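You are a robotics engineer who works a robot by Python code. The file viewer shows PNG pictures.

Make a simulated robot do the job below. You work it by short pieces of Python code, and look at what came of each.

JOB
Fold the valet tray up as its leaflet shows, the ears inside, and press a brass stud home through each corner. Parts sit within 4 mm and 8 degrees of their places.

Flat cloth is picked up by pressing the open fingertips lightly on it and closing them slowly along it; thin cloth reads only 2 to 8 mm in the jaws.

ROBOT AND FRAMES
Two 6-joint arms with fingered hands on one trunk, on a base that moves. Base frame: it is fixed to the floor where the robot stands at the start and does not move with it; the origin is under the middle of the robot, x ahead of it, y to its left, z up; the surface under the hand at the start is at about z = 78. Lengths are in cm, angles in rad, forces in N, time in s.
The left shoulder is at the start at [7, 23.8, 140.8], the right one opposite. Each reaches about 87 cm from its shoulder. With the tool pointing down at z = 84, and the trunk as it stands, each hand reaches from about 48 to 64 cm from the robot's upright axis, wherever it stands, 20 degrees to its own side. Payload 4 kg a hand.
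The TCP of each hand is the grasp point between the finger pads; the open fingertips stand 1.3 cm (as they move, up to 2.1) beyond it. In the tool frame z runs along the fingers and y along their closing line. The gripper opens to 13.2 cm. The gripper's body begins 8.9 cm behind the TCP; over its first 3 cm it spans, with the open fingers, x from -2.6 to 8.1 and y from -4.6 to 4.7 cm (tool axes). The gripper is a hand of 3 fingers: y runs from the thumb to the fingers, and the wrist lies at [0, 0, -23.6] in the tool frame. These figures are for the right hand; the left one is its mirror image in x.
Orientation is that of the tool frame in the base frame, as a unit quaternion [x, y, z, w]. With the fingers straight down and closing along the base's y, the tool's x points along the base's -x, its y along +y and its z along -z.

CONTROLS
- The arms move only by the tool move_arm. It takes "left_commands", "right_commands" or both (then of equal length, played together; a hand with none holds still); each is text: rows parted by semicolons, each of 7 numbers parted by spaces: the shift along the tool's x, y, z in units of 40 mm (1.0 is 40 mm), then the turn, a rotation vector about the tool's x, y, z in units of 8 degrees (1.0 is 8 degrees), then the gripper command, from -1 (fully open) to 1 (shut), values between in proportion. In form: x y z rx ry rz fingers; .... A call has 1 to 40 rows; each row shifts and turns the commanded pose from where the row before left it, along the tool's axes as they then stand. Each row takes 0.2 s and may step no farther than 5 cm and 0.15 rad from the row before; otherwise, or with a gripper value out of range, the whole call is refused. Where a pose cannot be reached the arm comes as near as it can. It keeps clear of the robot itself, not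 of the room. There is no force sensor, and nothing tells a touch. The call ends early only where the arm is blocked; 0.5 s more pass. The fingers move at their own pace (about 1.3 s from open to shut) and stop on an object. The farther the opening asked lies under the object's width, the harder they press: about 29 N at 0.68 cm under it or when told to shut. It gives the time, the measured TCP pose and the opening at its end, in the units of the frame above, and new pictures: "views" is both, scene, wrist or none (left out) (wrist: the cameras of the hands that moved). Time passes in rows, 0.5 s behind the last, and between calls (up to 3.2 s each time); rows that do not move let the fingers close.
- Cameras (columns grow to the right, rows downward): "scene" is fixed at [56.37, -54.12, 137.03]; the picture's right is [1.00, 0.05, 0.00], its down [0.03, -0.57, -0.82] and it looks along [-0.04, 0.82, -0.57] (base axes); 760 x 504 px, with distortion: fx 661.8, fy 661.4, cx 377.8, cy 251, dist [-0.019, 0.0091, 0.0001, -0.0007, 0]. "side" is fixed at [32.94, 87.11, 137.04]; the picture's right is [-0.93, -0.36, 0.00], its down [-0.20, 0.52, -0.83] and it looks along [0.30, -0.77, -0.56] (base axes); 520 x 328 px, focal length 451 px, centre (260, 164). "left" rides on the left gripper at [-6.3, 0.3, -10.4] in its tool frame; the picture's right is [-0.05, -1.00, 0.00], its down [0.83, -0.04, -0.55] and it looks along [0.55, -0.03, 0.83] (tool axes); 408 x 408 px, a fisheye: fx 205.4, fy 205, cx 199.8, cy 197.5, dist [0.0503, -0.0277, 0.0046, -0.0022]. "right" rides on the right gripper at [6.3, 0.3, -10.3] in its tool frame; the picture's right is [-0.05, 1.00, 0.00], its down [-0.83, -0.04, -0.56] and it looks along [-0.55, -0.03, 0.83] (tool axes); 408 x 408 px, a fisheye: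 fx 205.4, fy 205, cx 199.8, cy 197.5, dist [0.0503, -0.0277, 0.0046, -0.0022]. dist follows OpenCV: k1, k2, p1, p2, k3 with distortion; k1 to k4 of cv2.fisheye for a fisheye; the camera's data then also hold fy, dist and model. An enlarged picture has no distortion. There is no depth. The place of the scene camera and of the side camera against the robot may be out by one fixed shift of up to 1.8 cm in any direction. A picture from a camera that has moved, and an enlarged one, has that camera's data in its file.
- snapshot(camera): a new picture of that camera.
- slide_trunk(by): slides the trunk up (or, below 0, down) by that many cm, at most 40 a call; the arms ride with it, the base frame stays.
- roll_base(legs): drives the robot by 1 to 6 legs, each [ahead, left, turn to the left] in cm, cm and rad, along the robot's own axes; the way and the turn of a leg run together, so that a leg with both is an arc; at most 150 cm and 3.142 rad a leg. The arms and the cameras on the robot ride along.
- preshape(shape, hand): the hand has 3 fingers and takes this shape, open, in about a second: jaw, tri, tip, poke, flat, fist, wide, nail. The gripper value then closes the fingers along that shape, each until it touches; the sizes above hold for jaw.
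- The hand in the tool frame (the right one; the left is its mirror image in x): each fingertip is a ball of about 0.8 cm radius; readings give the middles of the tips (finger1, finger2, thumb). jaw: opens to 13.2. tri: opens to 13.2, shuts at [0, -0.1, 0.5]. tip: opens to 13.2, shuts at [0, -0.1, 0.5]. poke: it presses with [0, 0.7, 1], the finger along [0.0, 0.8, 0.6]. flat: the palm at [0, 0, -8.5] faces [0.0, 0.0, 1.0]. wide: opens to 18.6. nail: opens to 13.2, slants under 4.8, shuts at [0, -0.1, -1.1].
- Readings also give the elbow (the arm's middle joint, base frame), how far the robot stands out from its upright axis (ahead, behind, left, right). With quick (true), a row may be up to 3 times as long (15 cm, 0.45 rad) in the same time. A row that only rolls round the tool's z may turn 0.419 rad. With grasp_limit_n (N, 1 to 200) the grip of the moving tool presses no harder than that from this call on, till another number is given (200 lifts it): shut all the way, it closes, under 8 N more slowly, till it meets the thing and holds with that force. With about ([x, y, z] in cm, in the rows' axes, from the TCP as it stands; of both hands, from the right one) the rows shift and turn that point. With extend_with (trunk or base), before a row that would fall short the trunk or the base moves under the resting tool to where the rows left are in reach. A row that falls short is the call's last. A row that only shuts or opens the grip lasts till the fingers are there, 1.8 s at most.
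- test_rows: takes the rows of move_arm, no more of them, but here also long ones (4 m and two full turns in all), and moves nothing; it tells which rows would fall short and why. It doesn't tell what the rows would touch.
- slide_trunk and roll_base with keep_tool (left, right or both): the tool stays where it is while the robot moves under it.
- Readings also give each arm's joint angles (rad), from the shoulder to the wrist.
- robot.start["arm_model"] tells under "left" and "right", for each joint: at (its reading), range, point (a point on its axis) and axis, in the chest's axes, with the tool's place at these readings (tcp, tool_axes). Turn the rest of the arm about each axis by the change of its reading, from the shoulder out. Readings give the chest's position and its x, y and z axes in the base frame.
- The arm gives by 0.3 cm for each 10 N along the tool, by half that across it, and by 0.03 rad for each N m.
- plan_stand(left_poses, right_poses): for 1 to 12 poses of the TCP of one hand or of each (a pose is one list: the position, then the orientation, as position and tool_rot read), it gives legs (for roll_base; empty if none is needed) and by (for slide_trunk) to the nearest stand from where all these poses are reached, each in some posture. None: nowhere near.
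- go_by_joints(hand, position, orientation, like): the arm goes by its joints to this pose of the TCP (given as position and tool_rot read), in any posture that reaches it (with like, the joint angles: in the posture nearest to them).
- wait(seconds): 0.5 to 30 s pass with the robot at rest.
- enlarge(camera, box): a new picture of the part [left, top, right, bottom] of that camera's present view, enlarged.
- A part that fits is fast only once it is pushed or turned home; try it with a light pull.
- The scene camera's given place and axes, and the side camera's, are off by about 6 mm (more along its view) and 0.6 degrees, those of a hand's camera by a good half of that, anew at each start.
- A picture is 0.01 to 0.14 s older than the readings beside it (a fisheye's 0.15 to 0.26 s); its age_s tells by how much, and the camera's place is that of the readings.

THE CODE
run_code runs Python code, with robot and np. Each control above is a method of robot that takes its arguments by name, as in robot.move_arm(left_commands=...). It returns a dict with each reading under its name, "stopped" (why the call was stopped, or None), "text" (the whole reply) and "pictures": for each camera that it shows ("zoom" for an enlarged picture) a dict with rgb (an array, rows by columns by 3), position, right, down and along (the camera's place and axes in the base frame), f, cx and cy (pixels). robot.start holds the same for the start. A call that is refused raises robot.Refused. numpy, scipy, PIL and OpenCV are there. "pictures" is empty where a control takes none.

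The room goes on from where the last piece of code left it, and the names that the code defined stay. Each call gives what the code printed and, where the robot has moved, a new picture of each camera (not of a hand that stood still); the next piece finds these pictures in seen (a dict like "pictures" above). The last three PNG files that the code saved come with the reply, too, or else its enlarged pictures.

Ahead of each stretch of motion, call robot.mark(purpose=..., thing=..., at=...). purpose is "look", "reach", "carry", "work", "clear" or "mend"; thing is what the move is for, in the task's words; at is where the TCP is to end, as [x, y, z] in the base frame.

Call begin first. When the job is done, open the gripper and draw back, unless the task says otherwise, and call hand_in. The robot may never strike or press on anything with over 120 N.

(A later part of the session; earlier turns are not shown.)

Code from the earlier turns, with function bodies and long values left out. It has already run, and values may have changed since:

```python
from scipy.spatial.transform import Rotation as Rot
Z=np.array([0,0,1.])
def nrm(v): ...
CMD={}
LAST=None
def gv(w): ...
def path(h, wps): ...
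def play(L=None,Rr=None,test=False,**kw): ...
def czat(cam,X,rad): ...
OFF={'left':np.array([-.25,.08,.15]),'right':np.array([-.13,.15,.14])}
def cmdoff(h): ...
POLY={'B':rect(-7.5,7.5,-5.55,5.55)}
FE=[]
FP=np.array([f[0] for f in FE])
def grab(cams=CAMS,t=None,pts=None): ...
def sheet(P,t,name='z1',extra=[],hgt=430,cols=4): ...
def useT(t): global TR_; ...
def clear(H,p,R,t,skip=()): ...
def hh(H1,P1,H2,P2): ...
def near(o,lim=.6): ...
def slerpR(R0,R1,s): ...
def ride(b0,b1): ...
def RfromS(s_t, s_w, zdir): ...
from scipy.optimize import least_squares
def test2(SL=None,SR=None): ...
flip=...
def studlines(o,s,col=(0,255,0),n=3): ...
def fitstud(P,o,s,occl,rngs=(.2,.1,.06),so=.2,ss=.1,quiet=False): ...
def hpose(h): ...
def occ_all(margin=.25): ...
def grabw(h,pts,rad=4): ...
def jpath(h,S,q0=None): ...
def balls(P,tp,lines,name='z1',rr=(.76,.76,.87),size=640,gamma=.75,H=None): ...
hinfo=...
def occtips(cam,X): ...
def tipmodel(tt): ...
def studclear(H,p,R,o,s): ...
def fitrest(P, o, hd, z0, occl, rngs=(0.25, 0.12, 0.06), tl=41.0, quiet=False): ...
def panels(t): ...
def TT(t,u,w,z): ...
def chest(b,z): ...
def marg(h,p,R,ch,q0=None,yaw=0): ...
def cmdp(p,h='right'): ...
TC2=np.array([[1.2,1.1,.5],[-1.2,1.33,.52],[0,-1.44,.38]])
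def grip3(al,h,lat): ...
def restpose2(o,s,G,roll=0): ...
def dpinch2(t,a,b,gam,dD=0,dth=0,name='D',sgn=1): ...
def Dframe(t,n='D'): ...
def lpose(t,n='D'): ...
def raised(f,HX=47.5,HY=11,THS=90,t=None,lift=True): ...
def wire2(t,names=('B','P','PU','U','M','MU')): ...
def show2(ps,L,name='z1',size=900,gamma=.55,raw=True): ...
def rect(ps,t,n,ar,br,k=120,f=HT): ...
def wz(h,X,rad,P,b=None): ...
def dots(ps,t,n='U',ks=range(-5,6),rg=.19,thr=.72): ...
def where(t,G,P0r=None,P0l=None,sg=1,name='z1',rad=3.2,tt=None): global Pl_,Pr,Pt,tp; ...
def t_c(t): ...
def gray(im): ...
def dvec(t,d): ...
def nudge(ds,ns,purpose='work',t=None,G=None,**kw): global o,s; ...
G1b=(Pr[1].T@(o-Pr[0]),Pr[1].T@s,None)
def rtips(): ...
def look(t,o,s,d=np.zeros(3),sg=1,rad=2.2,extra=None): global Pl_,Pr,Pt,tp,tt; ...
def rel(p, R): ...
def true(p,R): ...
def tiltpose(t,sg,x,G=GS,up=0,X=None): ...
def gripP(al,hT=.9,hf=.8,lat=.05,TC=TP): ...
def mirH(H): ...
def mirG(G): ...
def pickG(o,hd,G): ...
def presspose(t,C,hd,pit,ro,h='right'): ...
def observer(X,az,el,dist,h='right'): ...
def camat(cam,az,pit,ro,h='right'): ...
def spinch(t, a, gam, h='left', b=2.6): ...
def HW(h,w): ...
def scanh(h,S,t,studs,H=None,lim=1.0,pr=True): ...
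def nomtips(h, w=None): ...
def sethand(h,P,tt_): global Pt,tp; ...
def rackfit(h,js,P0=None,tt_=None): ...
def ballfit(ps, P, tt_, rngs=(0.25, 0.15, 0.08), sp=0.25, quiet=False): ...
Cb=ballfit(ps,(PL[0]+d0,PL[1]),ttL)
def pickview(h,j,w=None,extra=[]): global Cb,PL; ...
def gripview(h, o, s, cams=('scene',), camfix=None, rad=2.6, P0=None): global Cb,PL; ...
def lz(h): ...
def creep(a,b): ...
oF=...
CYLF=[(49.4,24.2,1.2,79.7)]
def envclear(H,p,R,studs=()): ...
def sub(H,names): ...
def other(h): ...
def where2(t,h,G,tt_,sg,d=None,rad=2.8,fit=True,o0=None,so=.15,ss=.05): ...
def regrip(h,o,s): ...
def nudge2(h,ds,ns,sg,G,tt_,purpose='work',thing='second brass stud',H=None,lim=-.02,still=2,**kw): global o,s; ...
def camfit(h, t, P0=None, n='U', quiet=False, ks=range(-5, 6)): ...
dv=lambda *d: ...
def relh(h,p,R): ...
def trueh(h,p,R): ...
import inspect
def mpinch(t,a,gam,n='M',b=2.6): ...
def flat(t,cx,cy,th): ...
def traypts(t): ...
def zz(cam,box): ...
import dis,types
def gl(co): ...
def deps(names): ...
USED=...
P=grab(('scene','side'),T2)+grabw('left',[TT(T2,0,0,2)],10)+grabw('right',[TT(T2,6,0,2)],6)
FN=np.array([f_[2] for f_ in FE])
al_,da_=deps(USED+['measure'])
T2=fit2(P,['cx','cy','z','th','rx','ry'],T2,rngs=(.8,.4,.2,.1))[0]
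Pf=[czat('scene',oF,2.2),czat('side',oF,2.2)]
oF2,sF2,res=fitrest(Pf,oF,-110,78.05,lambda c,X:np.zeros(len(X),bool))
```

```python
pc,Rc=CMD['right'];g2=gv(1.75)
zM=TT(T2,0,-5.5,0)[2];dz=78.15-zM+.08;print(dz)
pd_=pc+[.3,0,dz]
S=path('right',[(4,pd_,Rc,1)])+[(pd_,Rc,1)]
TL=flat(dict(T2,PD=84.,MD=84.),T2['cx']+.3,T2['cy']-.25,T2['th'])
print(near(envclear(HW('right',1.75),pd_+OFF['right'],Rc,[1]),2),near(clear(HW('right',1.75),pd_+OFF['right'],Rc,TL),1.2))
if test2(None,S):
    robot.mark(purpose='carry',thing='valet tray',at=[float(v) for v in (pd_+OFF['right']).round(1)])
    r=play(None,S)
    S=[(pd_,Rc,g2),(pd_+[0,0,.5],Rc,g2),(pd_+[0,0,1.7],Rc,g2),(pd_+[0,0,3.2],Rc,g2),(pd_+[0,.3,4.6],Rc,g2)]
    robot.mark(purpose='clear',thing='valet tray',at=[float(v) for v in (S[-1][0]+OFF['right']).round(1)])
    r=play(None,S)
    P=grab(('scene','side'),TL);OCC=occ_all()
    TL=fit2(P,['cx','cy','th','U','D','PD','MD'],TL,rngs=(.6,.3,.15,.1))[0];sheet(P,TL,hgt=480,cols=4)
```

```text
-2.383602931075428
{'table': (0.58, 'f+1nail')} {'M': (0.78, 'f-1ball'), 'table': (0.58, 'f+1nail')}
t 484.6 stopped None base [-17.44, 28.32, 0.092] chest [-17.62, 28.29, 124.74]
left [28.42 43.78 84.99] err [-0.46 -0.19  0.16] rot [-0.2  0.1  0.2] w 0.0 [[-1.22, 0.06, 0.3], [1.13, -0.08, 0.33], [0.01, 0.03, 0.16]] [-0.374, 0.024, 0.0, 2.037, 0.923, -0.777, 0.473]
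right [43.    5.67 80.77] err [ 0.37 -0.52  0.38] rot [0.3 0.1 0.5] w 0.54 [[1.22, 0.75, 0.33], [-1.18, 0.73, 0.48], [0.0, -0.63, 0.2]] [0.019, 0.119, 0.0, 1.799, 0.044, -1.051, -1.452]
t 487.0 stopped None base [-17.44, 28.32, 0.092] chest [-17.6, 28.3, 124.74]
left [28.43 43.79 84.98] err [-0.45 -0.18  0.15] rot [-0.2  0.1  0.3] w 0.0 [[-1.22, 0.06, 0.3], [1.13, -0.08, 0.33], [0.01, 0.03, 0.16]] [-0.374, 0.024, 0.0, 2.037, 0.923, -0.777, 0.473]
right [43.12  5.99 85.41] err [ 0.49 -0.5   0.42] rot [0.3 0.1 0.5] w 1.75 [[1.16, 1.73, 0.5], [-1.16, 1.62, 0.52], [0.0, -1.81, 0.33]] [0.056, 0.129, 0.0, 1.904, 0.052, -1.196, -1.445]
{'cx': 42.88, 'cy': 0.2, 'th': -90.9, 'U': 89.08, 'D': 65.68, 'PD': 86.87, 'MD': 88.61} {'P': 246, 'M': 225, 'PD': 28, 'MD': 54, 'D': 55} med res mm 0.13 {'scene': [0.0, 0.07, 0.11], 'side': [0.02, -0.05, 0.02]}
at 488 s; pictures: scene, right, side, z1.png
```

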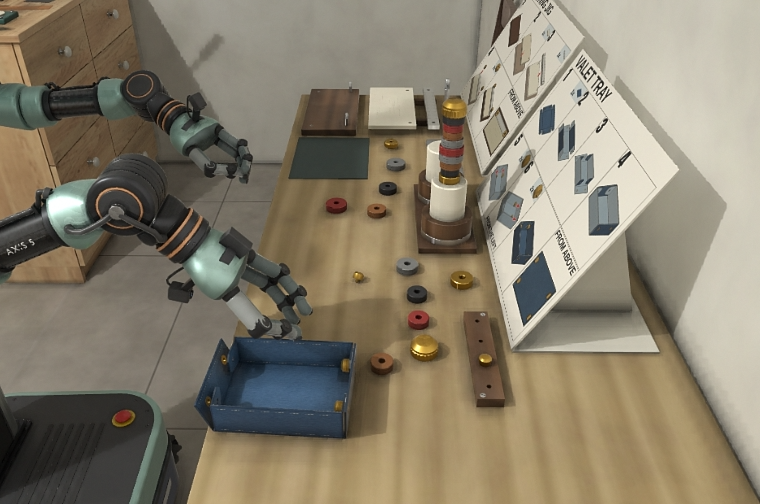

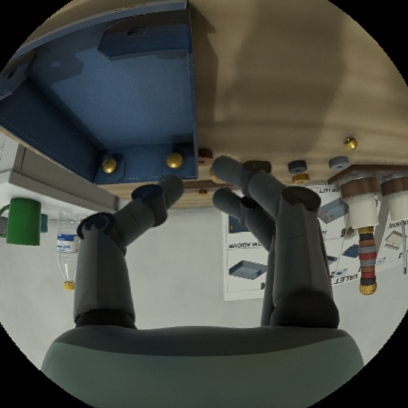

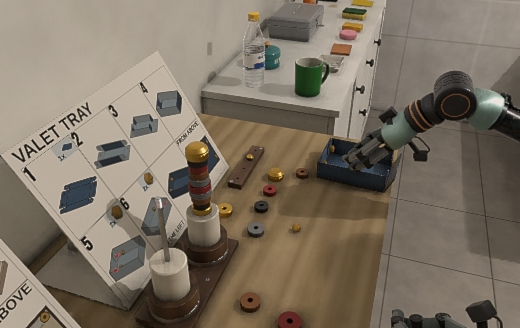

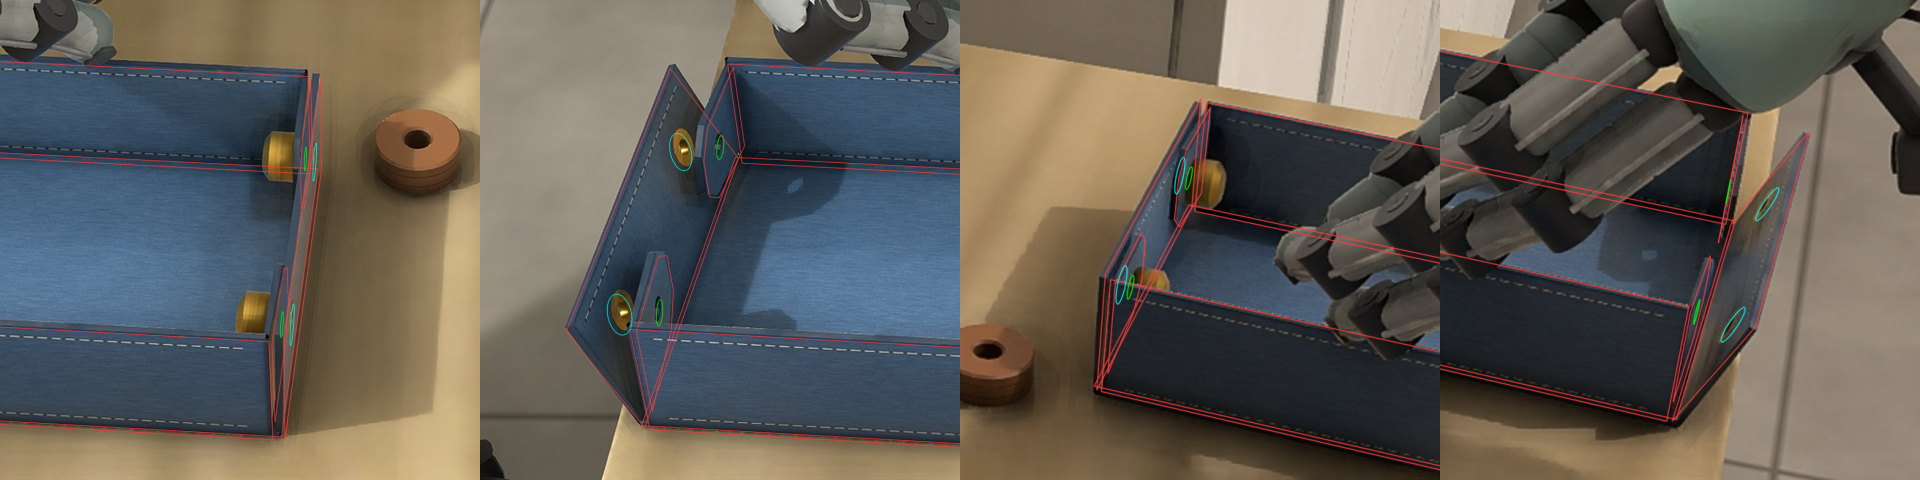

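```python
TF=flip(TL,(TL['cx'],TL['cy']));TF['th']=TL['th']+180;TF.update(P=90.,M=90.,D=89.5,PD=89.5,MD=89.5);useT(TF);print(TF)
oF,sF=oF2,sF2
GT=grip3(22,.68,.17);pD,RD=restpose2(oF,sF,GT,-5);print(pD)
Hf=HW('right',1.5);zt_=(Hf[0]@RD.T+pD)[:,2]-Hf[1]-78.05;print({t_:round(float(zt_[Hf[2]==t_].min()),2) for t_ in set(Hf[2]) if zt_[Hf[2]==t_].min()<1.2})
OFF['right']=np.array([.5,-.52,.36]);OFF['left']=np.array([-.45,-.15,.13])
CYLF_=CYLF;CYLF=[]
SR=path('right',[(11,cmdp(pD+2.4*Z),RD,g2),(4,cmdp(pD+.55*Z),RD,g2),(2,None,None,None)])
Rl=presspose(None,np.zeros(3),-58,28,0,'left')[1];pl=np.array([43,33,85.5])
SL=path('left',[(12,cmdp(pl,'left'),Rl,gv(1.7))])
w,m=scanh('right',SR,TF,[1],lim=1.5);print([studclear(HW('right',1.75),p+OFF['right'],R,oF,sF) for p,R,g in SR[-7:]])
w2,m2=scanh('left',SL,TF,[1],lim=3);print(hh(HW('left',1.7),(pl,Rl),HW('right',1.75),(pD,RD)),hh(HW('left',1.7),(pl,Rl),HW('right',1.75),(pD+3*Z,RD)))
print(jpath('right',SR)[-1],jpath('left',SL)[-1])
```

```text
{'cx': np.float64(42.87999687236483), 'cy': np.float64(0.1967329562600598), 'th': np.float64(89.10308288124016), 'z': 78.15, 'P': 90.0, 'M': 90.0, 'PU': np.float64(88.60734924636805), 'PD': 89.5, 'MU': np.float64(86.87281080774916), 'MD': 89.5, 'U': np.float64(65.67512556134278), 'D': 89.5, 'rx': 0, 'ry': 0, 'pit': 0}
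[49.27629995 24.66527654 79.81671854]
{np.str_('Tball'): 0.23, np.str_('Tdist'): 0.56, np.str_('Tnail'): 0.04, np.str_('f-1nail'): 0.11, np.str_('f-1ball'): 0.33, np.str_('f-1dist'): 0.66, np.str_('f+1nail'): 1.12}
12 {'table': (1.32, 'Tnail')}
13 {'table': (0.8, 'Tnail')}
14 {'table': (0.58, 'Tnail')}
15 {'table': (0.58, 'Tnail')}
16 {'table': (0.58, 'Tnail')}
least clearance 0.58 margin 0.01
[(1.57, 'Tball'), (1.17, 'Tball'), (0.73, 'Tball'), (0.45, 'Tball'), (0.37, 'Tball'), (0.37, 'Tball'), (0.37, 'Tball')]
least clearance 3.0 margin 0.04
(7.03, 'f+1ball', 'cam') (6.98, 'Tnail', 'Tmid')
(0.17, array([ 0.73, -0.08,  0.  ,  0.89,  0.36, -1.4 ,  0.07])) (0.04, array([ 0.33, -0.14,  0.  ,  1.36,  0.85, -1.2 ,  0.36]))
at 488 s; pictures: none, as the robot has not moved
```

```python
pc,Rc=CMD['right'];pe=cmdp(pD+2.4*Z)
SR=path('right',[(6,pc+(pe-pc)*np.array([.6,.42,.15]),slerpR(Rc,RD,.58),g2),(6,pe,RD,g2),(4,cmdp(pD+.55*Z),RD,g2),(2,None,None,None)])
pl=np.array([43,35,85.5]);SL=path('left',[(12,cmdp(pl,'left'),Rl,gv(1.7))])
w,m=scanh('right',SR,TF,[1],lim=.5);w2,m2=scanh('left',SL,TF,[1],lim=3);print([m_ for m_,q_ in jpath('right',SR)])
if w>.4 and m>.04 and w2>2 and m2>.04 and test2(SL,SR):
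    robot.mark(purpose='reach',thing='brass stud lying on the table',at=[float(v) for v in pD.round(1)])
    r=play(SL,SR,grasp_limit_n=200)
    for h in('left','right'): print(cmdoff(h))
```

```text
least clearance 0.58 margin 0.15
least clearance 3.0 margin 0.08
[0.23, 0.2, 0.17, 0.17, 0.17, 0.19, 0.18, 0.18, 0.16, 0.15, 0.15, 0.17, 0.17, 0.17, 0.17, 0.17, 0.17, 0.17]
Traceback (most recent call last):
  File "code424", line 5, in <module>
    if w>.4 and m>.04 and w2>2 and m2>.04 and test2(SL,SR):
                                              ~~~~~^^^^^^^
  File "code120", line 4, in test2
    t=robot.test_rows(**{h+'_commands':rows(h,s+[s[-1]]*(n-len(s))) for h,s in S.items()})['text']
                                       ~~~~^^^^^^^^^^^^^^^^^^^^^^^^
  File "code12", line 49, in rows
    assert np.linalg.norm(d)<4.99 and np.linalg.norm(rv)<.1499,(h,len(out),np.linalg.norm(d),np.linalg.norm(rv))
           ^^^^^^^^^^^^^^^^^^^^^^^^^^^^^^^^^^^^^^^^^^^^^^^^^^^
AssertionError: ('right', 0, np.float64(1.310729352864424), np.float64(0.17601845485202874))
at 488 s; pictures: none, as the robot has not moved
```

```python
SR=path('right',[(8,pc+(pe-pc)*np.array([.6,.42,.15]),slerpR(Rc,RD,.58),g2),(6,pe,RD,g2),(4,cmdp(pD+.55*Z),RD,g2),(2,None,None,None)])
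w,m=scanh('right',SR,TF,[1],lim=.5)
if w>.4 and m>.04 and test2(SL,SR):
    robot.mark(purpose='reach',thing='brass stud lying on the table',at=[float(v) for v in pD.round(1)])
    r=play(SL,SR,grasp_limit_n=200)
    for h in('left','right'): print(cmdoff(h))
```

```text
least clearance 0.58 margin 0.15
t 493.6 stopped None base [-17.44, 28.32, 0.092] chest [-17.47, 28.23, 124.87]
left [43.03 34.96 85.59] err [-0.42 -0.19  0.22] rot [-0.5  0.2  0.2] w 1.68 [[-1.17, 1.69, 0.56], [1.19, 1.69, 0.62], [0.05, -1.77, 0.38]] [0.316, -0.103, 0.0, 1.388, 0.89, -1.216, 0.367]
right [49.04 24.7  80.47] err [ 0.26 -0.49  0.46] rot [-0.   0.2  0.7] w 1.75 [[1.16, 1.73, 0.5], [-1.16, 1.62, 0.52], [0.0, -1.81, 0.33]] [0.702, -0.077, 0.0, 0.941, 0.363, -1.429, 0.07]
(array([-0.44, -0.05,  0.16]), array([ 0.02, -0.14,  0.06]))
(array([ 0.25, -0.41,  0.37]), array([ 0.01, -0.06,  0.09]))
at 494 s; pictures: scene, right, left, side
```

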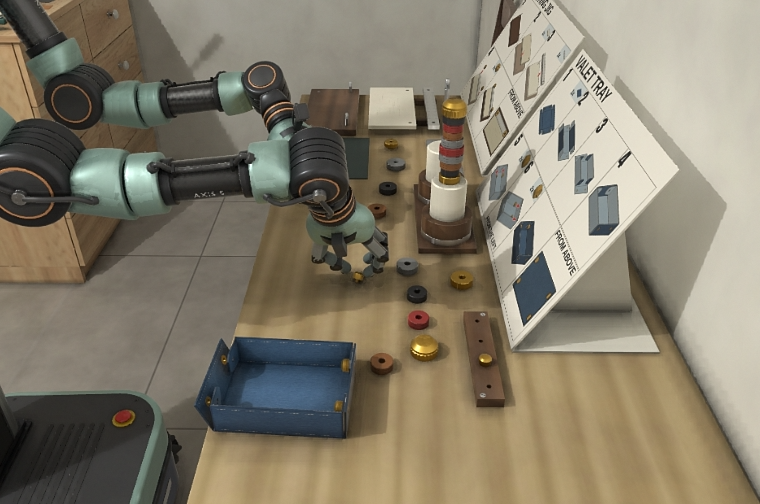

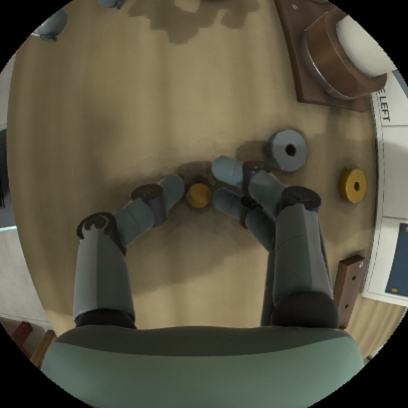

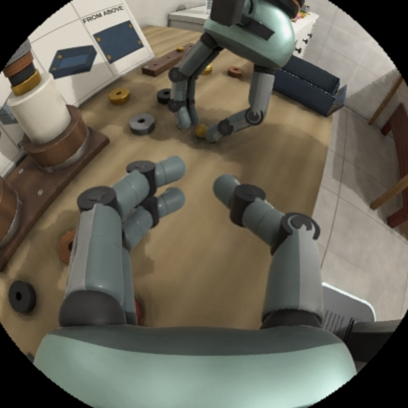

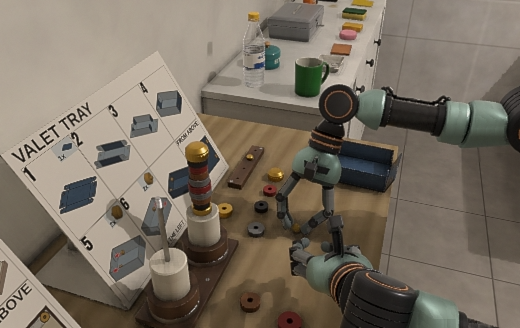

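```python
OFF['right']=np.array([.26,-.45,.42]);OFF['left']=np.array([-.43,-.12,.19])
def shiftcam(p,d): q=dict(p);q['position']=p['position']+d;return q
def restview(h,o,s,w=None,cams=('scene','side','left','right'),align=True,keep=None,tt_=None,size=480):
    global Cb
    w=LAST[h+'_grip_width'] if w is None else w
    tt_=np.array(LAST[h+'_fingertips']) if tt_ is None else tt_;P0=hpose(h);sethand(h,P0,tt_);X=o-.6*s;ps=[];sh={}
    for c in cams:
        p=czat(c,X,2.6) if c in('scene','side') else wz(c,X,2.6,hpose(c))
        if keep and c in keep: d=keep[c]
        else:
            o1,s1=fitstud([p],o,s,occtips,rngs=(.3,.15,.08,.05),so=.5,ss=.01,quiet=True);v=nrm(X-p['position']);d=o-o1;d-=v*(v@d)
        sh[c]=d;ps.append(shiftcam(p,d))
    print({c:d.round(2).tolist() for c,d in sh.items()})
    Cb=ballfit(ps,P0,tt_,rngs=(.25,.15,.08));balls(ps,Cb,studlines(o,s,n=4),size=size);print(hinfo(Cb,o,s));return ps,sh
ps,SHF=restview('right',oF,sF)
print(Cb.round(2));print((np.array(LAST['right_fingertips'])@RD.T+pD).round(2))
```

```text
{'scene': [-0.01, 0.03, 0.04], 'side': [0.0, -0.02, 0.02], 'left': [-0.13, -0.07, -0.01], 'right': [0.08, 0.18, -0.01]}
balls: shift [0.04 0.13 0.01] each (tool) [[-0.01, -0.09, -0.01], [0.01, 0.01, -0.03], [0.01, 0.06, 0.04]] res 0.011 [30, 30, 31, 10, 17, 15, 10, 18, 14, 31, 31, 30]
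('h finger,thumb', array([1.38, 1.11]), 'radial', array([1.53, 2.17]), 'lateral', 0.48, array([ 0.21,  0.73, -0.65]))
[[50.68 26.12 80.76]
 [50.85 24.04 79.8 ]
 [47.41 25.02 79.81]]
[[50.97 25.94 80.16]
 [51.04 23.85 79.15]
 [47.54 24.8  79.21]]
at 494 s; pictures: z1.png
```

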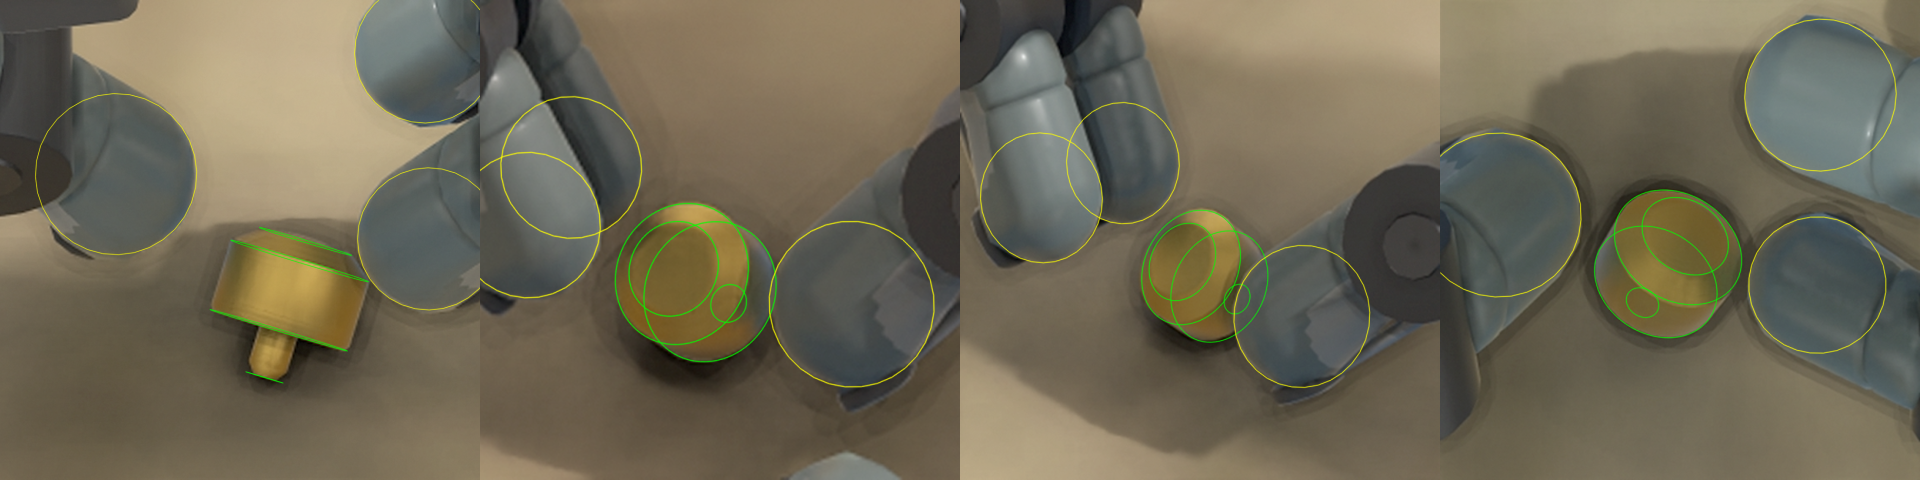

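```python
tt0=np.array(LAST['right_fingertips']);P0=hpose('right')
print('plan open',hinfo(tt0@RD.T+pD,oF,sF));print('plan shut',hinfo(TC2@RD.T+pD,oF,sF))
dev=(Cb-(tt0@P0[1].T+P0[0]))@P0[1];print(dev.round(2))
TCm=TC2+dev-dev.mean(0)*0
print('now, if shut',hinfo(TCm@P0[1].T+P0[0],oF,sF))
Hn=tipmodel(TC2);kT=Hn[2]=='Tnail';kF=Hn[2]=='f-1nail'
def evalg(x):
    Q=Rot.from_rotvec(np.radians(x[3:6])).as_matrix();R=Q@P0[1];p=oF+Q@(P0[0]-oF)+x[:3];C=TCm@R.T+p
    v=nrm(C[1]-C[2]);n=nrm(np.cross(v,sF));h=(oF-C[1:])@sF;rad=np.linalg.norm(np.cross(C[1:]-oF,sF),axis=1)
    zT=((Hn[0][kT]+dev[2])@R.T+p)[:,2].min()-Hn[1][kT][0]-78.05;zF=((Hn[0][kF]+dev[1])@R.T+p)[:,2].min()-Hn[1][kF][0]-78.05
    return p,R,h,rad,float((oF-C[2])@n),zT,zF
def cst(x):
    p,R,h,rad,lat,zT,zF=evalg(x);return np.r_[(h-.72)/.03,((rad[0]-.76)-(rad[1]-.84))/.02,(lat-.08)/.05,(min(zT,.5)-.06)/.01,min(zF-.06,0)/.01,x[3:]/2.]
sol=least_squares(cst,np.r_[.2,-.1,-.6,0,0,0]).x;print(sol.round(2));print([np.round(v,2) for v in evalg(sol)[2:]])
print(POLY.keys(),Hn[0][kT].round(2),Hn[1][kT])
```

```text
plan open ('h finger,thumb', array([0.83, 0.56]), 'radial', array([1.74, 1.89]), 'lateral', 0.19, array([ 0.19,  0.73, -0.65]))
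plan shut ('h finger,thumb', array([0.68, 0.68]), 'radial', array([1.5 , 1.55]), 'lateral', 0.17, array([ 0.22,  0.72, -0.65]))
[[ 0.11 -0.04  0.05]
 [ 0.12  0.06  0.02]
 [ 0.13  0.1   0.09]]
now, if shut ('h finger,thumb', array([1.24, 1.23]), 'radial', array([1.31, 1.82]), 'lateral', 0.47, array([ 0.25,  0.71, -0.66]))
[ 0.18 -0.12 -0.65  0.02  0.04 -0.09]
[array([0.72, 0.72]), array([1.45, 1.53]), np.float64(0.09), np.float64(0.06), np.float64(0.06)]
dict_keys(['B', 'P', 'PU', 'PD', 'M', 'MU', 'MD', 'U', 'D']) [[-0.38 -1.93  1.23]
 [ 0.   -1.93  1.23]
 [ 0.38 -1.93  1.23]
 [-0.38 -2.4   0.64]
 [ 0.   -2.4   0.64]
 [ 0.38 -2.4   0.64]] [0.07 0.07 0.07 0.07 0.07 0.07]
at 494 s; pictures: none, as the robot has not moved
```

```python
pc,Rc=CMD['right'];d_=np.array([.19,-.12,-.53])
SR=path('right',[(2,pc+d_*[.95,.95,.3],Rc,g2),(2,pc+d_,Rc,g2),(2,None,None,None)])
if test2(None,SR):
    robot.mark(purpose='reach',thing='brass stud lying on the table',at=[float(v) for v in pD.round(1)])
    r=play(None,SR);print(cmdoff('right'))
    ps,SHF=restview('right',oF,sF)
    tt0=np.array(LAST['right_fingertips']);P0=hpose('right');dev=(Cb-(tt0@P0[1].T+P0[0]))@P0[1];print(dev.round(2));TCm=TC2+dev
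    sol=least_squares(cst,np.zeros(6)).x;print(sol.round(2));print([np.round(v,2) for v in evalg(sol)[2:]]);print('as is',[np.round(v,2) for v in evalg(np.zeros(6))[2:]])
```

```text
t 494.9 stopped None base [-17.44, 28.32, 0.092] chest [-17.47, 28.23, 124.87]
left [43.03 34.96 85.59] err [-0.42 -0.19  0.22] rot [-0.5  0.2  0.2] w 1.68 [[-1.17, 1.69, 0.56], [1.19, 1.69, 0.62], [0.05, -1.77, 0.38]] [0.316, -0.103, 0.0, 1.388, 0.89, -1.216, 0.367]
right [49.27 24.61 79.82] err [ 0.3  -0.46  0.34] rot [-0.   0.2  0.7] w 1.75 [[1.16, 1.73, 0.5], [-1.16, 1.62, 0.52], [0.0, -1.81, 0.33]] [0.71, -0.073, 0.0, 0.909, 0.368, -1.407, 0.059]
(array([ 0.26, -0.39,  0.37]), array([ 0.04, -0.05, -0.03]))
{'scene': [-0.02, 0.03, 0.04], 'side': [0.01, -0.02, 0.02], 'left': [-0.16, -0.07, -0.02], 'right': [0.03, 0.2, -0.02]}
balls: shift [ 0.01  0.14 -0.07] each (tool) [[-0.0, -0.09, -0.0], [0.01, 0.02, -0.05], [0.0, 0.05, 0.05]] res 0.011 [30, 30, 31, 11, 17, 15, 11, 18, 15, 31, 31, 30]
('h finger,thumb', array([0.91, 0.61]), 'radial', array([1.68, 1.9 ]), 'lateral', 0.14, array([ 0.21,  0.73, -0.65]))
[[ 0.09 -0.09  0.12]
 [ 0.1   0.01  0.07]
 [ 0.1   0.05  0.17]]
[ 0.01  0.   -0.04  0.15  0.43 -0.17]
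[array([0.72, 0.72]), array([1.45, 1.53]), np.float64(0.09), np.float64(0.06), np.float64(0.06)]
as is [array([0.76, 0.74]), array([1.44, 1.56]), np.float64(0.12), np.float64(0.09), np.float64(0.12)]
at 495 s; pictures: scene, right, side, z1.png
```

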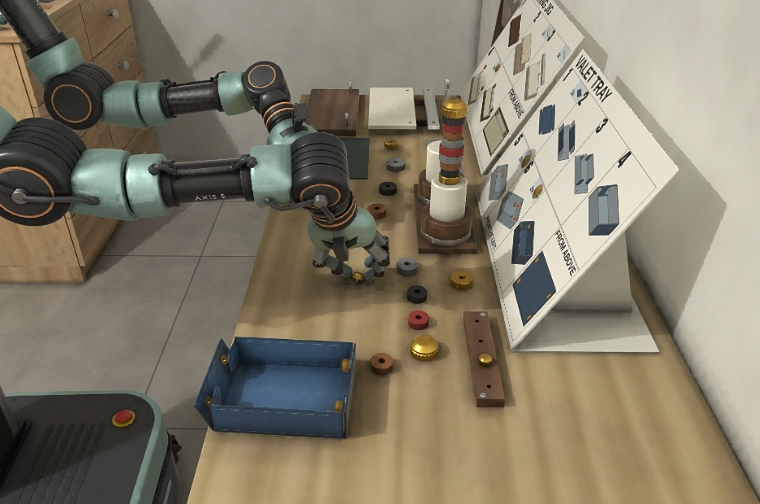

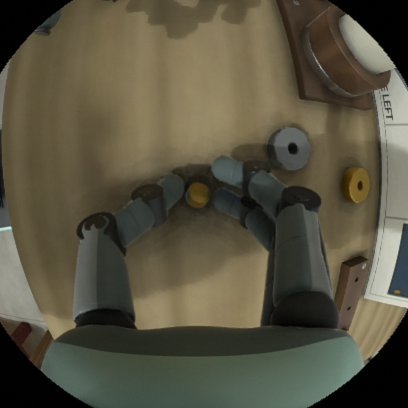

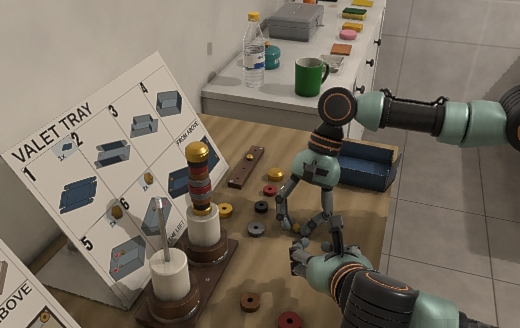

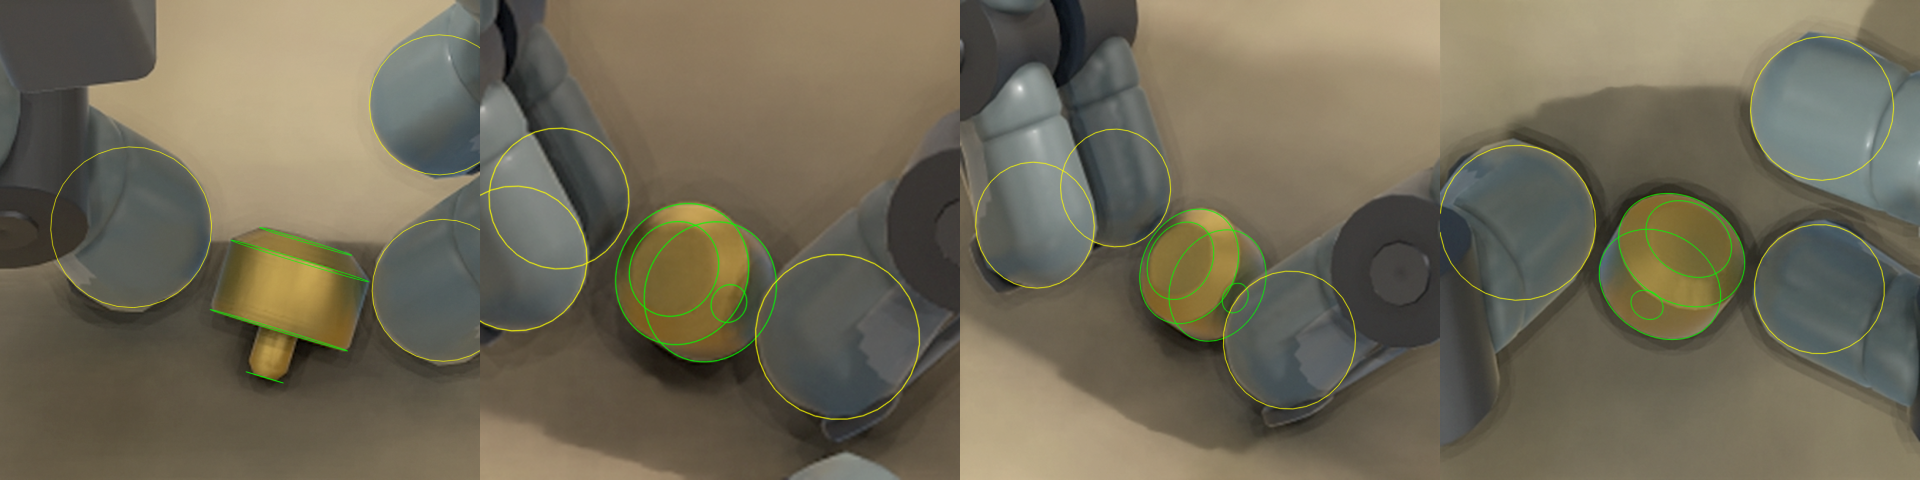

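```python
pc,Rc=CMD['right'];d_=np.array([.06,-.03,-.07])
robot.mark(purpose='reach',thing='brass stud lying on the table',at=[float(v) for v in pD.round(1)])
r=play(None,[(pc+d_,Rc,g2),(pc+d_,Rc,g2),(pc+d_,Rc,gv(.55)),(pc+d_,Rc,gv(.55))],grasp_limit_n=4)
tt0=np.array(LAST['right_fingertips']);print(np.linalg.norm(tt0[1]-tt0[2]))
def heldview(h,o,s,SH,cams=('scene','side','left','right'),size=480,tt_=None,so=.2,ss=.15):
    global Cb
    tt_=np.array(LAST[h+'_fingertips']) if tt_ is None else tt_;P0=hpose(h);sethand(h,P0,tt_);X=o-.6*s
    ps=[shiftcam(czat(c,X,2.6) if c in('scene','side') else wz(c,X,2.6,hpose(c)),SH.get(c,0)) for c in cams]
    Cb=ballfit(ps,P0,tt_,rngs=(.2,.12,.08));globals()['tp']=Cb
    o,s=fitstud(ps,o,s,occtips,rngs=(.15,.08,.05),so=so,ss=ss);balls(ps,Cb,studlines(o,s,n=4),size=size);print(hinfo(Cb,o,s),'o',o.round(2),'s',s.round(3));return o,s
o2,s2=heldview('right',oF,sF,SHF)
```

```text
t 496.4 stopped None base [-17.44, 28.32, 0.092] chest [-17.46, 28.23, 124.87]
left [43.03 34.96 85.59] err [-0.42 -0.19  0.22] rot [-0.5  0.2  0.2] w 1.68 [[-1.17, 1.69, 0.56], [1.19, 1.69, 0.62], [0.05, -1.77, 0.38]] [0.316, -0.103, 0.0, 1.388, 0.89, -1.216, 0.367]
right [49.3  24.61 79.78] err [ 0.27 -0.43  0.37] rot [-0.   0.2  0.6] w 1.05 [[1.15, 0.92, 0.47], [-1.31, 1.44, 0.5], [-0.01, -1.38, 0.44]] [0.71, -0.073, 0.0, 0.908, 0.368, -1.407, 0.059]
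3.105801023890616
balls: shift [0.02 0.13 0.08] each (tool) [[-0.04, 0.01, -0.02], [0.07, -0.07, 0.01], [-0.01, 0.06, 0.01]] res 0.023 [30, 30, 31, 17, 9, 14, 13, 14, 15, 31, 30, 30]
stud fit: shift [0.1  0.02 0.03] tilt deg [3.3 1.1] res 0.008 [92, 59, 59, 76]
('h finger,thumb', array([0.8 , 0.65]), 'radial', array([1.47, 1.5 ]), 'lateral', 0.18, array([ 0.25,  0.72, -0.64])) o [49.28 24.06 78.55] s [-0.305 -0.571 -0.762]
at 496 s; pictures: scene, right, side, z1.png
```

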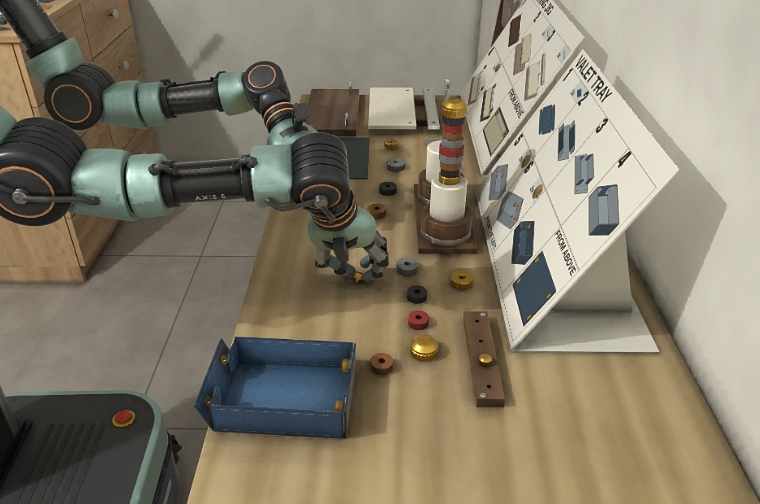

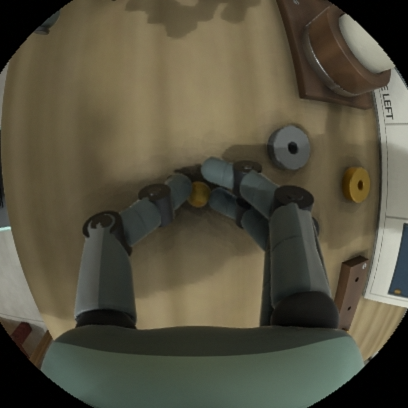

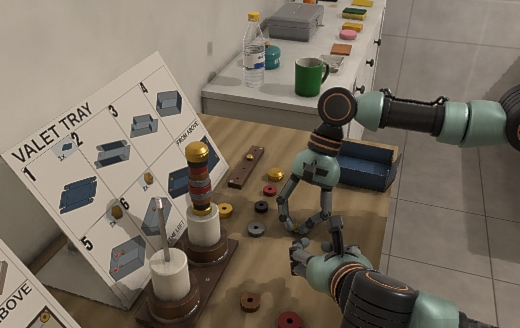

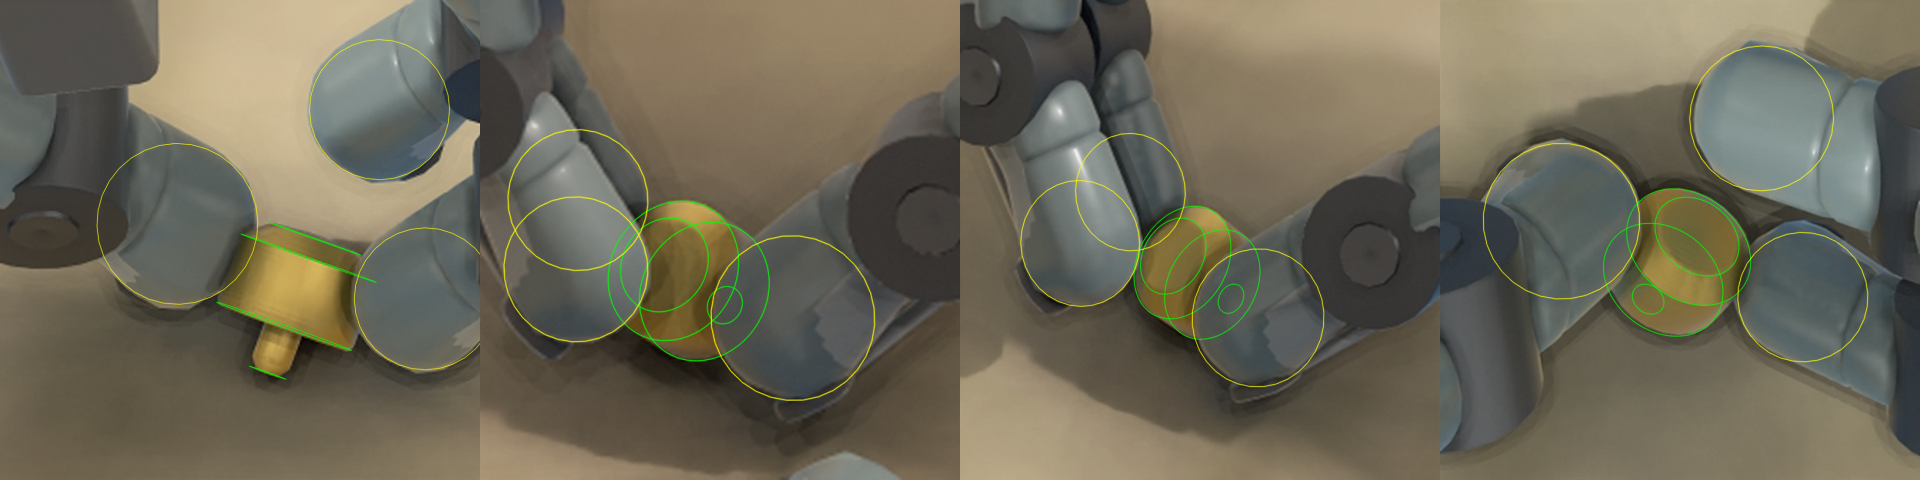

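```python
pc,Rc=CMD['right'];robot.mark(purpose='carry',thing='brass stud',at=[float(v) for v in (pc+OFF['right']+.6*Z).round(1)])
r=play(None,[(pc,Rc,gv(.2)),(pc+.25*Z,Rc,gv(.2)),(pc+.6*Z,Rc,gv(.2)),(pc+.6*Z,Rc,gv(.2)),(pc+.6*Z,Rc,gv(.2))],grasp_limit_n=4)
tt0=np.array(LAST['right_fingertips']);print(np.linalg.norm(tt0[1]-tt0[2]))
LZ0=lz('right')
o3,s3=heldview('right',o2+.6*Z,s2,SHF)
Ph=(hpose('right')[0]+(Cb-(tt0@hpose('right')[1].T+hpose('right')[0]))[1:].mean(0),hpose('right')[1])
G3=(Ph[1].T@(o3-Ph[0]),Ph[1].T@s3,None);print(G3,G1b)
```

```text
t 497.8 stopped None base [-17.44, 28.32, 0.092] chest [-17.47, 28.23, 124.87]
left [43.03 34.96 85.59] err [-0.42 -0.19  0.22] rot [-0.5  0.2  0.2] w 1.68 [[-1.17, 1.69, 0.56], [1.19, 1.69, 0.62], [0.05, -1.77, 0.38]] [0.316, -0.103, 0.0, 1.388, 0.89, -1.216, 0.367]
right [49.25 24.61 80.41] err [ 0.22 -0.43  0.4 ] rot [-0.   0.2  0.6] w 1.04 [[1.15, 0.92, 0.47], [-1.14, 1.4, 0.65], [-0.01, -1.38, 0.44]] [0.707, -0.075, 0.0, 0.932, 0.367, -1.424, 0.066]
3.008222066271039
balls: shift [-0.04  0.09  0.07] each (tool) [[-0.01, 0.0, 0.02], [-0.01, -0.09, -0.06], [0.03, 0.06, 0.03]] res 0.024 [30, 30, 31, 16, 9, 14, 10, 15, 14, 30, 30, 30]
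stud fit: shift [-0.05  0.   -0.02] tilt deg [-0.3  0.6] res 0.011 [86, 59, 60, 70]
('h finger,thumb', array([0.79, 0.66]), 'radial', array([1.38, 1.51]), 'lateral', 0.15, array([ 0.24,  0.74, -0.63])) o [49.24 24.07 79.13] s [-0.299 -0.564 -0.769]
(array([-1.13184304, -0.22642463,  0.97281981]), array([-0.80998172, -0.43121166,  0.39747467]), None) (array([-1.1747394 , -0.27501283,  1.07096019]), array([-0.79878352, -0.46790292,  0.37816895]), None)
at 498 s; pictures: scene, right, side, z1.png
```

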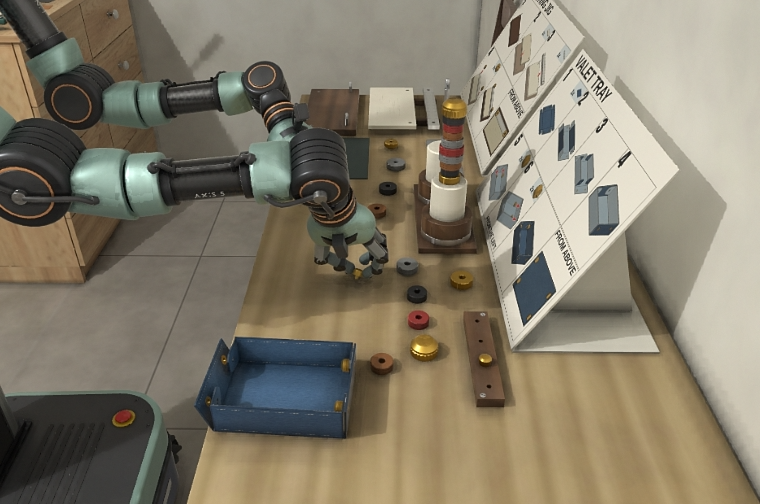

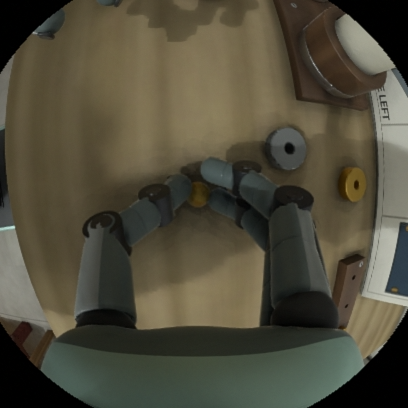

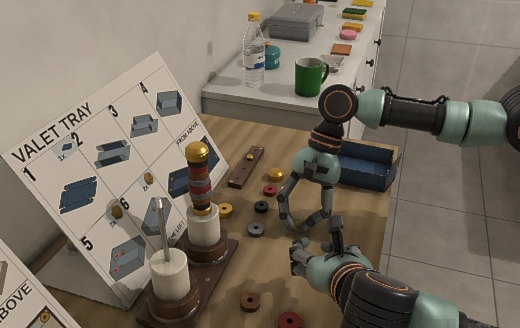

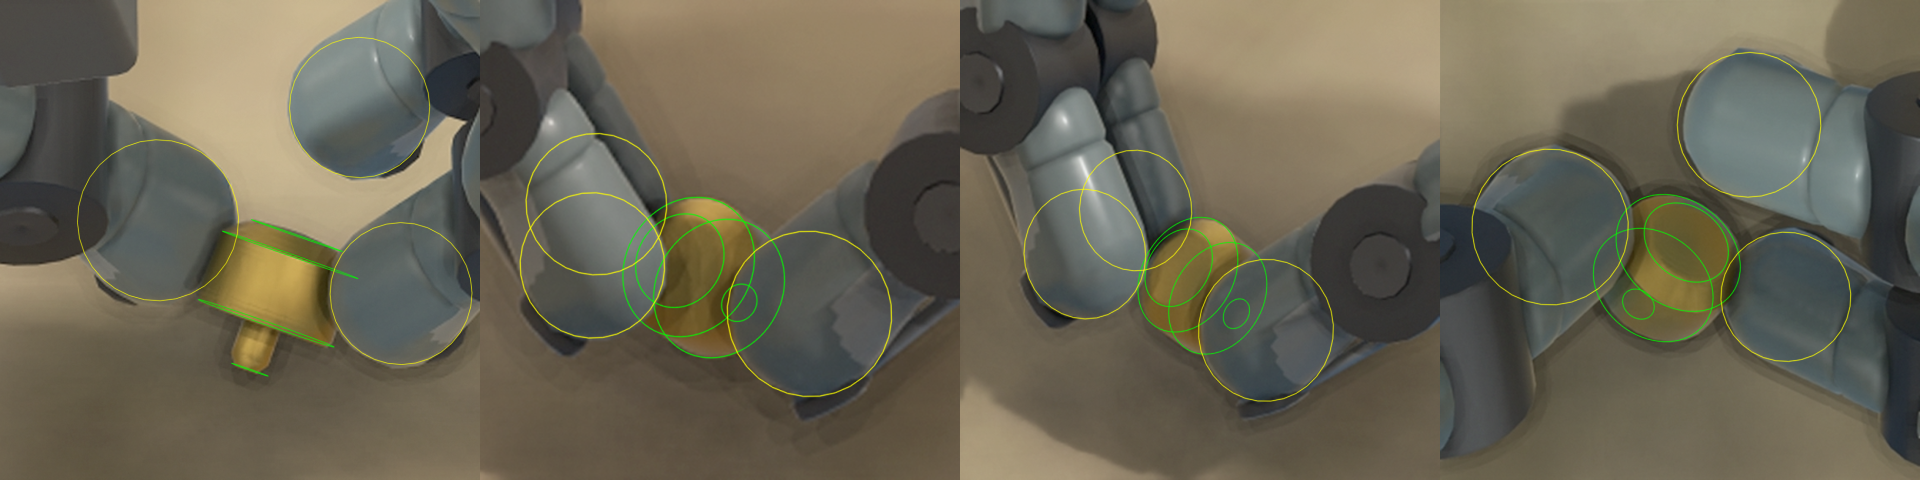

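```python
TG3=np.array([[1.17,.92,.47],[-1.2,1.33,.55],[0,-1.32,.44]]);HG3=tipmodel(TG3);HGs=HG3
pP,RP=dpinch2(TF,-.35,2.8,57,4,4)
for w_ in(.3,1.7): print(w_,near(clear(HW('left',w_),pP,RP,TF),1.),near(envclear(HW('left',w_),pP,RP,[1]),3))
o_,A_=Dframe(TF);GL=(A_.T@(pP-o_),A_.T@RP)
HX,HY=47.8,.6
PLs=[lpose(raised(f_,HX,HY,90)) for f_ in(0,.33,.66,1)]
for p,R in PLs: print(p.round(1),near(envclear(HW('left',.3),p,R,[1]),3))
TGo=raised(1,HX,HY,90,lift=False);TGo.update(U=90.)
pI,RI=tiltpose(TGo,1,(42,2,-1),G=G3,up=.16);print(pI,near(clear(HG3,pI,RI,TGo),.8),hh(HW('left',.3),lpose(TGo),HG3,(pI,RI)))
qL=[[.7,0,0,.6,1,-1.5,0],[.3,0,0,1.2,1.2,-1.2,.3],[.1,0,0,1.5,1.4,-1.,.3],[.1,0,0,1.5,1.4,-1.,.3]]
for b in [(-3.3,2.5,-.15),(-8,2.5,-.15),(-8,6,-.2),(-10,0,-.1),(-12,-2,-.05),(-6,8,-.25),(-12,4,-.15)]:
    print(b,[round(float(marg('left',p,R,chest(b,124.85),np.array(q,float),b[2])[0]),2) for (p,R),q in zip(PLs,qL)])
qR=[.1,0,0,1.4,1.,-.8,.2]
for b in [(-27,6,-.025),(-24,6,-.025),(-22,8,-.08),(-27,9,-.08),(-20,5,0),(-29,5,0)]:
    print(b,[round(float(marg(h,p,R,chest(b,124.85),np.array(q,float),b[2])[0]),2) for h,(p,R),q in(('left',lpose(TGo),qL[3]),('right',(pI,RI),qR))])
```

```text
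0.3 {'P': (0.88, 'Tprox'), 'MD': (0.81, 'f+1ball'), 'D': (0.06, 'f+1ball')} {'wash': (2.14, 'f-1mid'), 'table': (1.1, 'f-1nail')}
1.7 {'P': (0.89, 'Tprox'), 'D': (0.76, 'f+1ball')} {'wash': (2.2, 'f-1mid'), 'table': (1.15, 'f-1nail')}
[50.4  0.1 81.2] {'wash': (2.14, 'f-1mid'), 'table': (1.1, 'f-1nail')}
[48.   0.4 88.2] {}
[46.   0.5 92.6] {}
[44.7  0.7 94.9] {}
[44.77071856  3.88405673 80.09756601] {'B': (0.28, 'f-1mid'), 'P': (0.04, 'Tnail'), 'PU': (-0.04, 'Tnail'), 'U': (0.24, 'Tnail'), 'table': (0.44, 'Tnail')} (3.59, 'cam', 'cam')
(-3.3, 2.5, -0.15) [0.21, 0.19, 0.16, 0.15]
(-8, 2.5, -0.15) [0.23, 0.21, 0.19, 0.18]
(-8, 6, -0.2) [0.21, 0.17, 0.13, 0.12]
(-10, 0, -0.1) [0.25, 0.22, 0.22, 0.21]
(-12, -2, -0.05) [0.27, 0.21, 0.21, 0.21]
(-6, 8, -0.25) [0.21, 0.16, 0.1, 0.09]
(-12, 4, -0.15) [0.25, 0.18, 0.16, 0.15]
(-27, 6, -0.025) [0.12, 0.08]
(-24, 6, -0.025) [0.07, 0.03]
(-22, 8, -0.08) [0.04, 0.0]
(-27, 9, -0.08) [0.11, 0.1]
(-20, 5, 0) [0.01, -0.0]
(-29, 5, 0) [-0.14, 0.11]
at 498 s; pictures: none, as the robot has not moved
```

```python
def studs_in(t,which): 
    c,a,b,d=panels(t)['B'];return [(TT(t,e*7.12,sg*3.4,2.5),e*a) for e,sg in which]
def sclear(H,p,R,t,which): return min(studclear(H,p,R,o,s) for o,s in studs_in(t,which))
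DONE=[(-1,1),(-1,-1)]
print([sclear(HW('left',w_),pP+k_*Z,RP,TF,DONE) for w_,k_ in((.3,0),(1.7,0),(1.7,1))])
bA=np.array([-12,4,-.13]);bB=np.array([-27,6.8,-.04]);b0=np.array(LAST['robot x, y, heading'])
back_=ride(bA,b0)
plh=pP+np.array([-.3,.5,6.]);pl0,Rl0=back_(plh,RP)
Rw=RfromS(G3[1],-Z,[np.cos(np.radians(46)),np.sin(np.radians(46)),0]);pw_=np.array([41.,-10.5,86.5]);pr0,Rr0=back_(pw_,Rw);print(pl0,pr0)
pc,Rc=CMD['right']
SR=path('right',[(3,pc+[-.3,0,2.],slerpR(Rc,Rr0,.15),None),(9,cmdp(pr0),Rr0,None),(1,None,None,None)])
SL=path('left',[(9,cmdp(pl0,'left'),Rl0,None)])
print([m_ for m_,q_ in jpath('right',SR)],jpath('right',SR)[-1],[m_ for m_,q_ in jpath('left',SL)],jpath('left',SL)[-1])
print(np.linalg.norm(np.diff([p for p,R,g in SR],axis=0),axis=1).round(1))
for k_ in np.linspace(0,1,7):
    b=b0+(bA-b0)*k_;f_=ride(b0,b);PLk=f_(pl0,Rl0);PRk=f_(pr0,Rr0)
    cl=dict(clear(HW('left',1.7),*PLk,TF));cl.update(envclear(HW('left',1.7),*PLk,[1]));cr=dict(clear(HG3,*PRk,TF));cr.update(envclear(HG3,*PRk,[1]))
    print(PLk[0].round(1),near(cl,4),PRk[0].round(1),near(cr,4))
print(hh(HW('left',1.7),(pl0,Rl0),HG3,(pr0,Rr0)))
for b in(bA,(bA+bB)/2,bB): print([round(float(marg('right',p,Rw,chest(b,124.85),np.array(qR,float),b[2])[0]),2) for p in(pw_,pw_-6*Z)],round(float(marg('left',*PLs[-1],chest(b,124.85),np.array(qL[3],float),b[2])[0]),2))
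```

```text
[(1.27, 'Tmid'), (1.44, 'Tball'), (1.66, 'Tball')]
[43.83405771 38.71325503 87.22170497] [37.45195326 25.84543589 86.5       ]
[0.18, 0.18, 0.19, 0.2, 0.19, 0.17, 0.17, 0.17, 0.18, 0.19, 0.2, 0.21, 0.21] (0.21, array([ 0.01,  0.03,  0.  ,  1.75,  1.01, -1.09, -0.01])) [0.1, 0.12, 0.13, 0.15, 0.17, 0.19, 0.2, 0.22, 0.24] (0.24, array([ 0.55,  0.01,  0.  ,  1.14,  0.98, -1.46,  0.15]))
[0.7 0.6 0.8 1.3 1.7 1.9 2.  1.8 1.5 1.1 0.4 0. ]
[43.8 38.7 87.2] {} [37.5 25.8 86.5] {'table': (3.0, 'wrist')}
[45.1 32.4 87.2] {} [38.2 19.8 86.5] {'table': (3.0, 'wrist')}
[46.2 26.  87.2] {} [38.9 13.7 86.5] {'table': (3.0, 'wrist')}
[47.3 19.7 87.2] {} [39.6  7.6 86.5] {'P': (2.93, 'f-1ball'), 'PU': (3.17, 'Tmid'), 'U': (3.23, 'Tprox'), 'table': (3.0, 'wrist')}
[48.3 13.4 87.2] {} [40.1  1.6 86.5] {'P': (3.61, 'Tnail'), 'PU': (3.31, 'Tmid'), 'U': (3.23, 'Tprox'), 'table': (3.0, 'wrist')}
[49.2  7.  87.2] {'P': (3.25, 'f-1nail'), 'PD': (3.46, 'f-1nail'), 'D': (3.18, 'f-1nail')} [40.6 -4.5 86.5] {'M': (2.75, 'Tmid'), 'MU': (3.03, 'Tmid'), 'U': (3.32, 'Tprox'), 'table': (3.0, 'wrist')}
[50.1  0.6 87.2] {'PD': (3.78, 'f-1ball'), 'D': (3.14, 'f-1ball')} [ 41.  -10.5  86.5] {'table': (3.0, 'wrist')}
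(9.93, 'Tnail', 'f+1nail')
[0.21, 0.2] 0.13
[0.27, 0.26] 0.08
[0.34, 0.33] 0.11
at 498 s; pictures: none, as the robot has not moved
```

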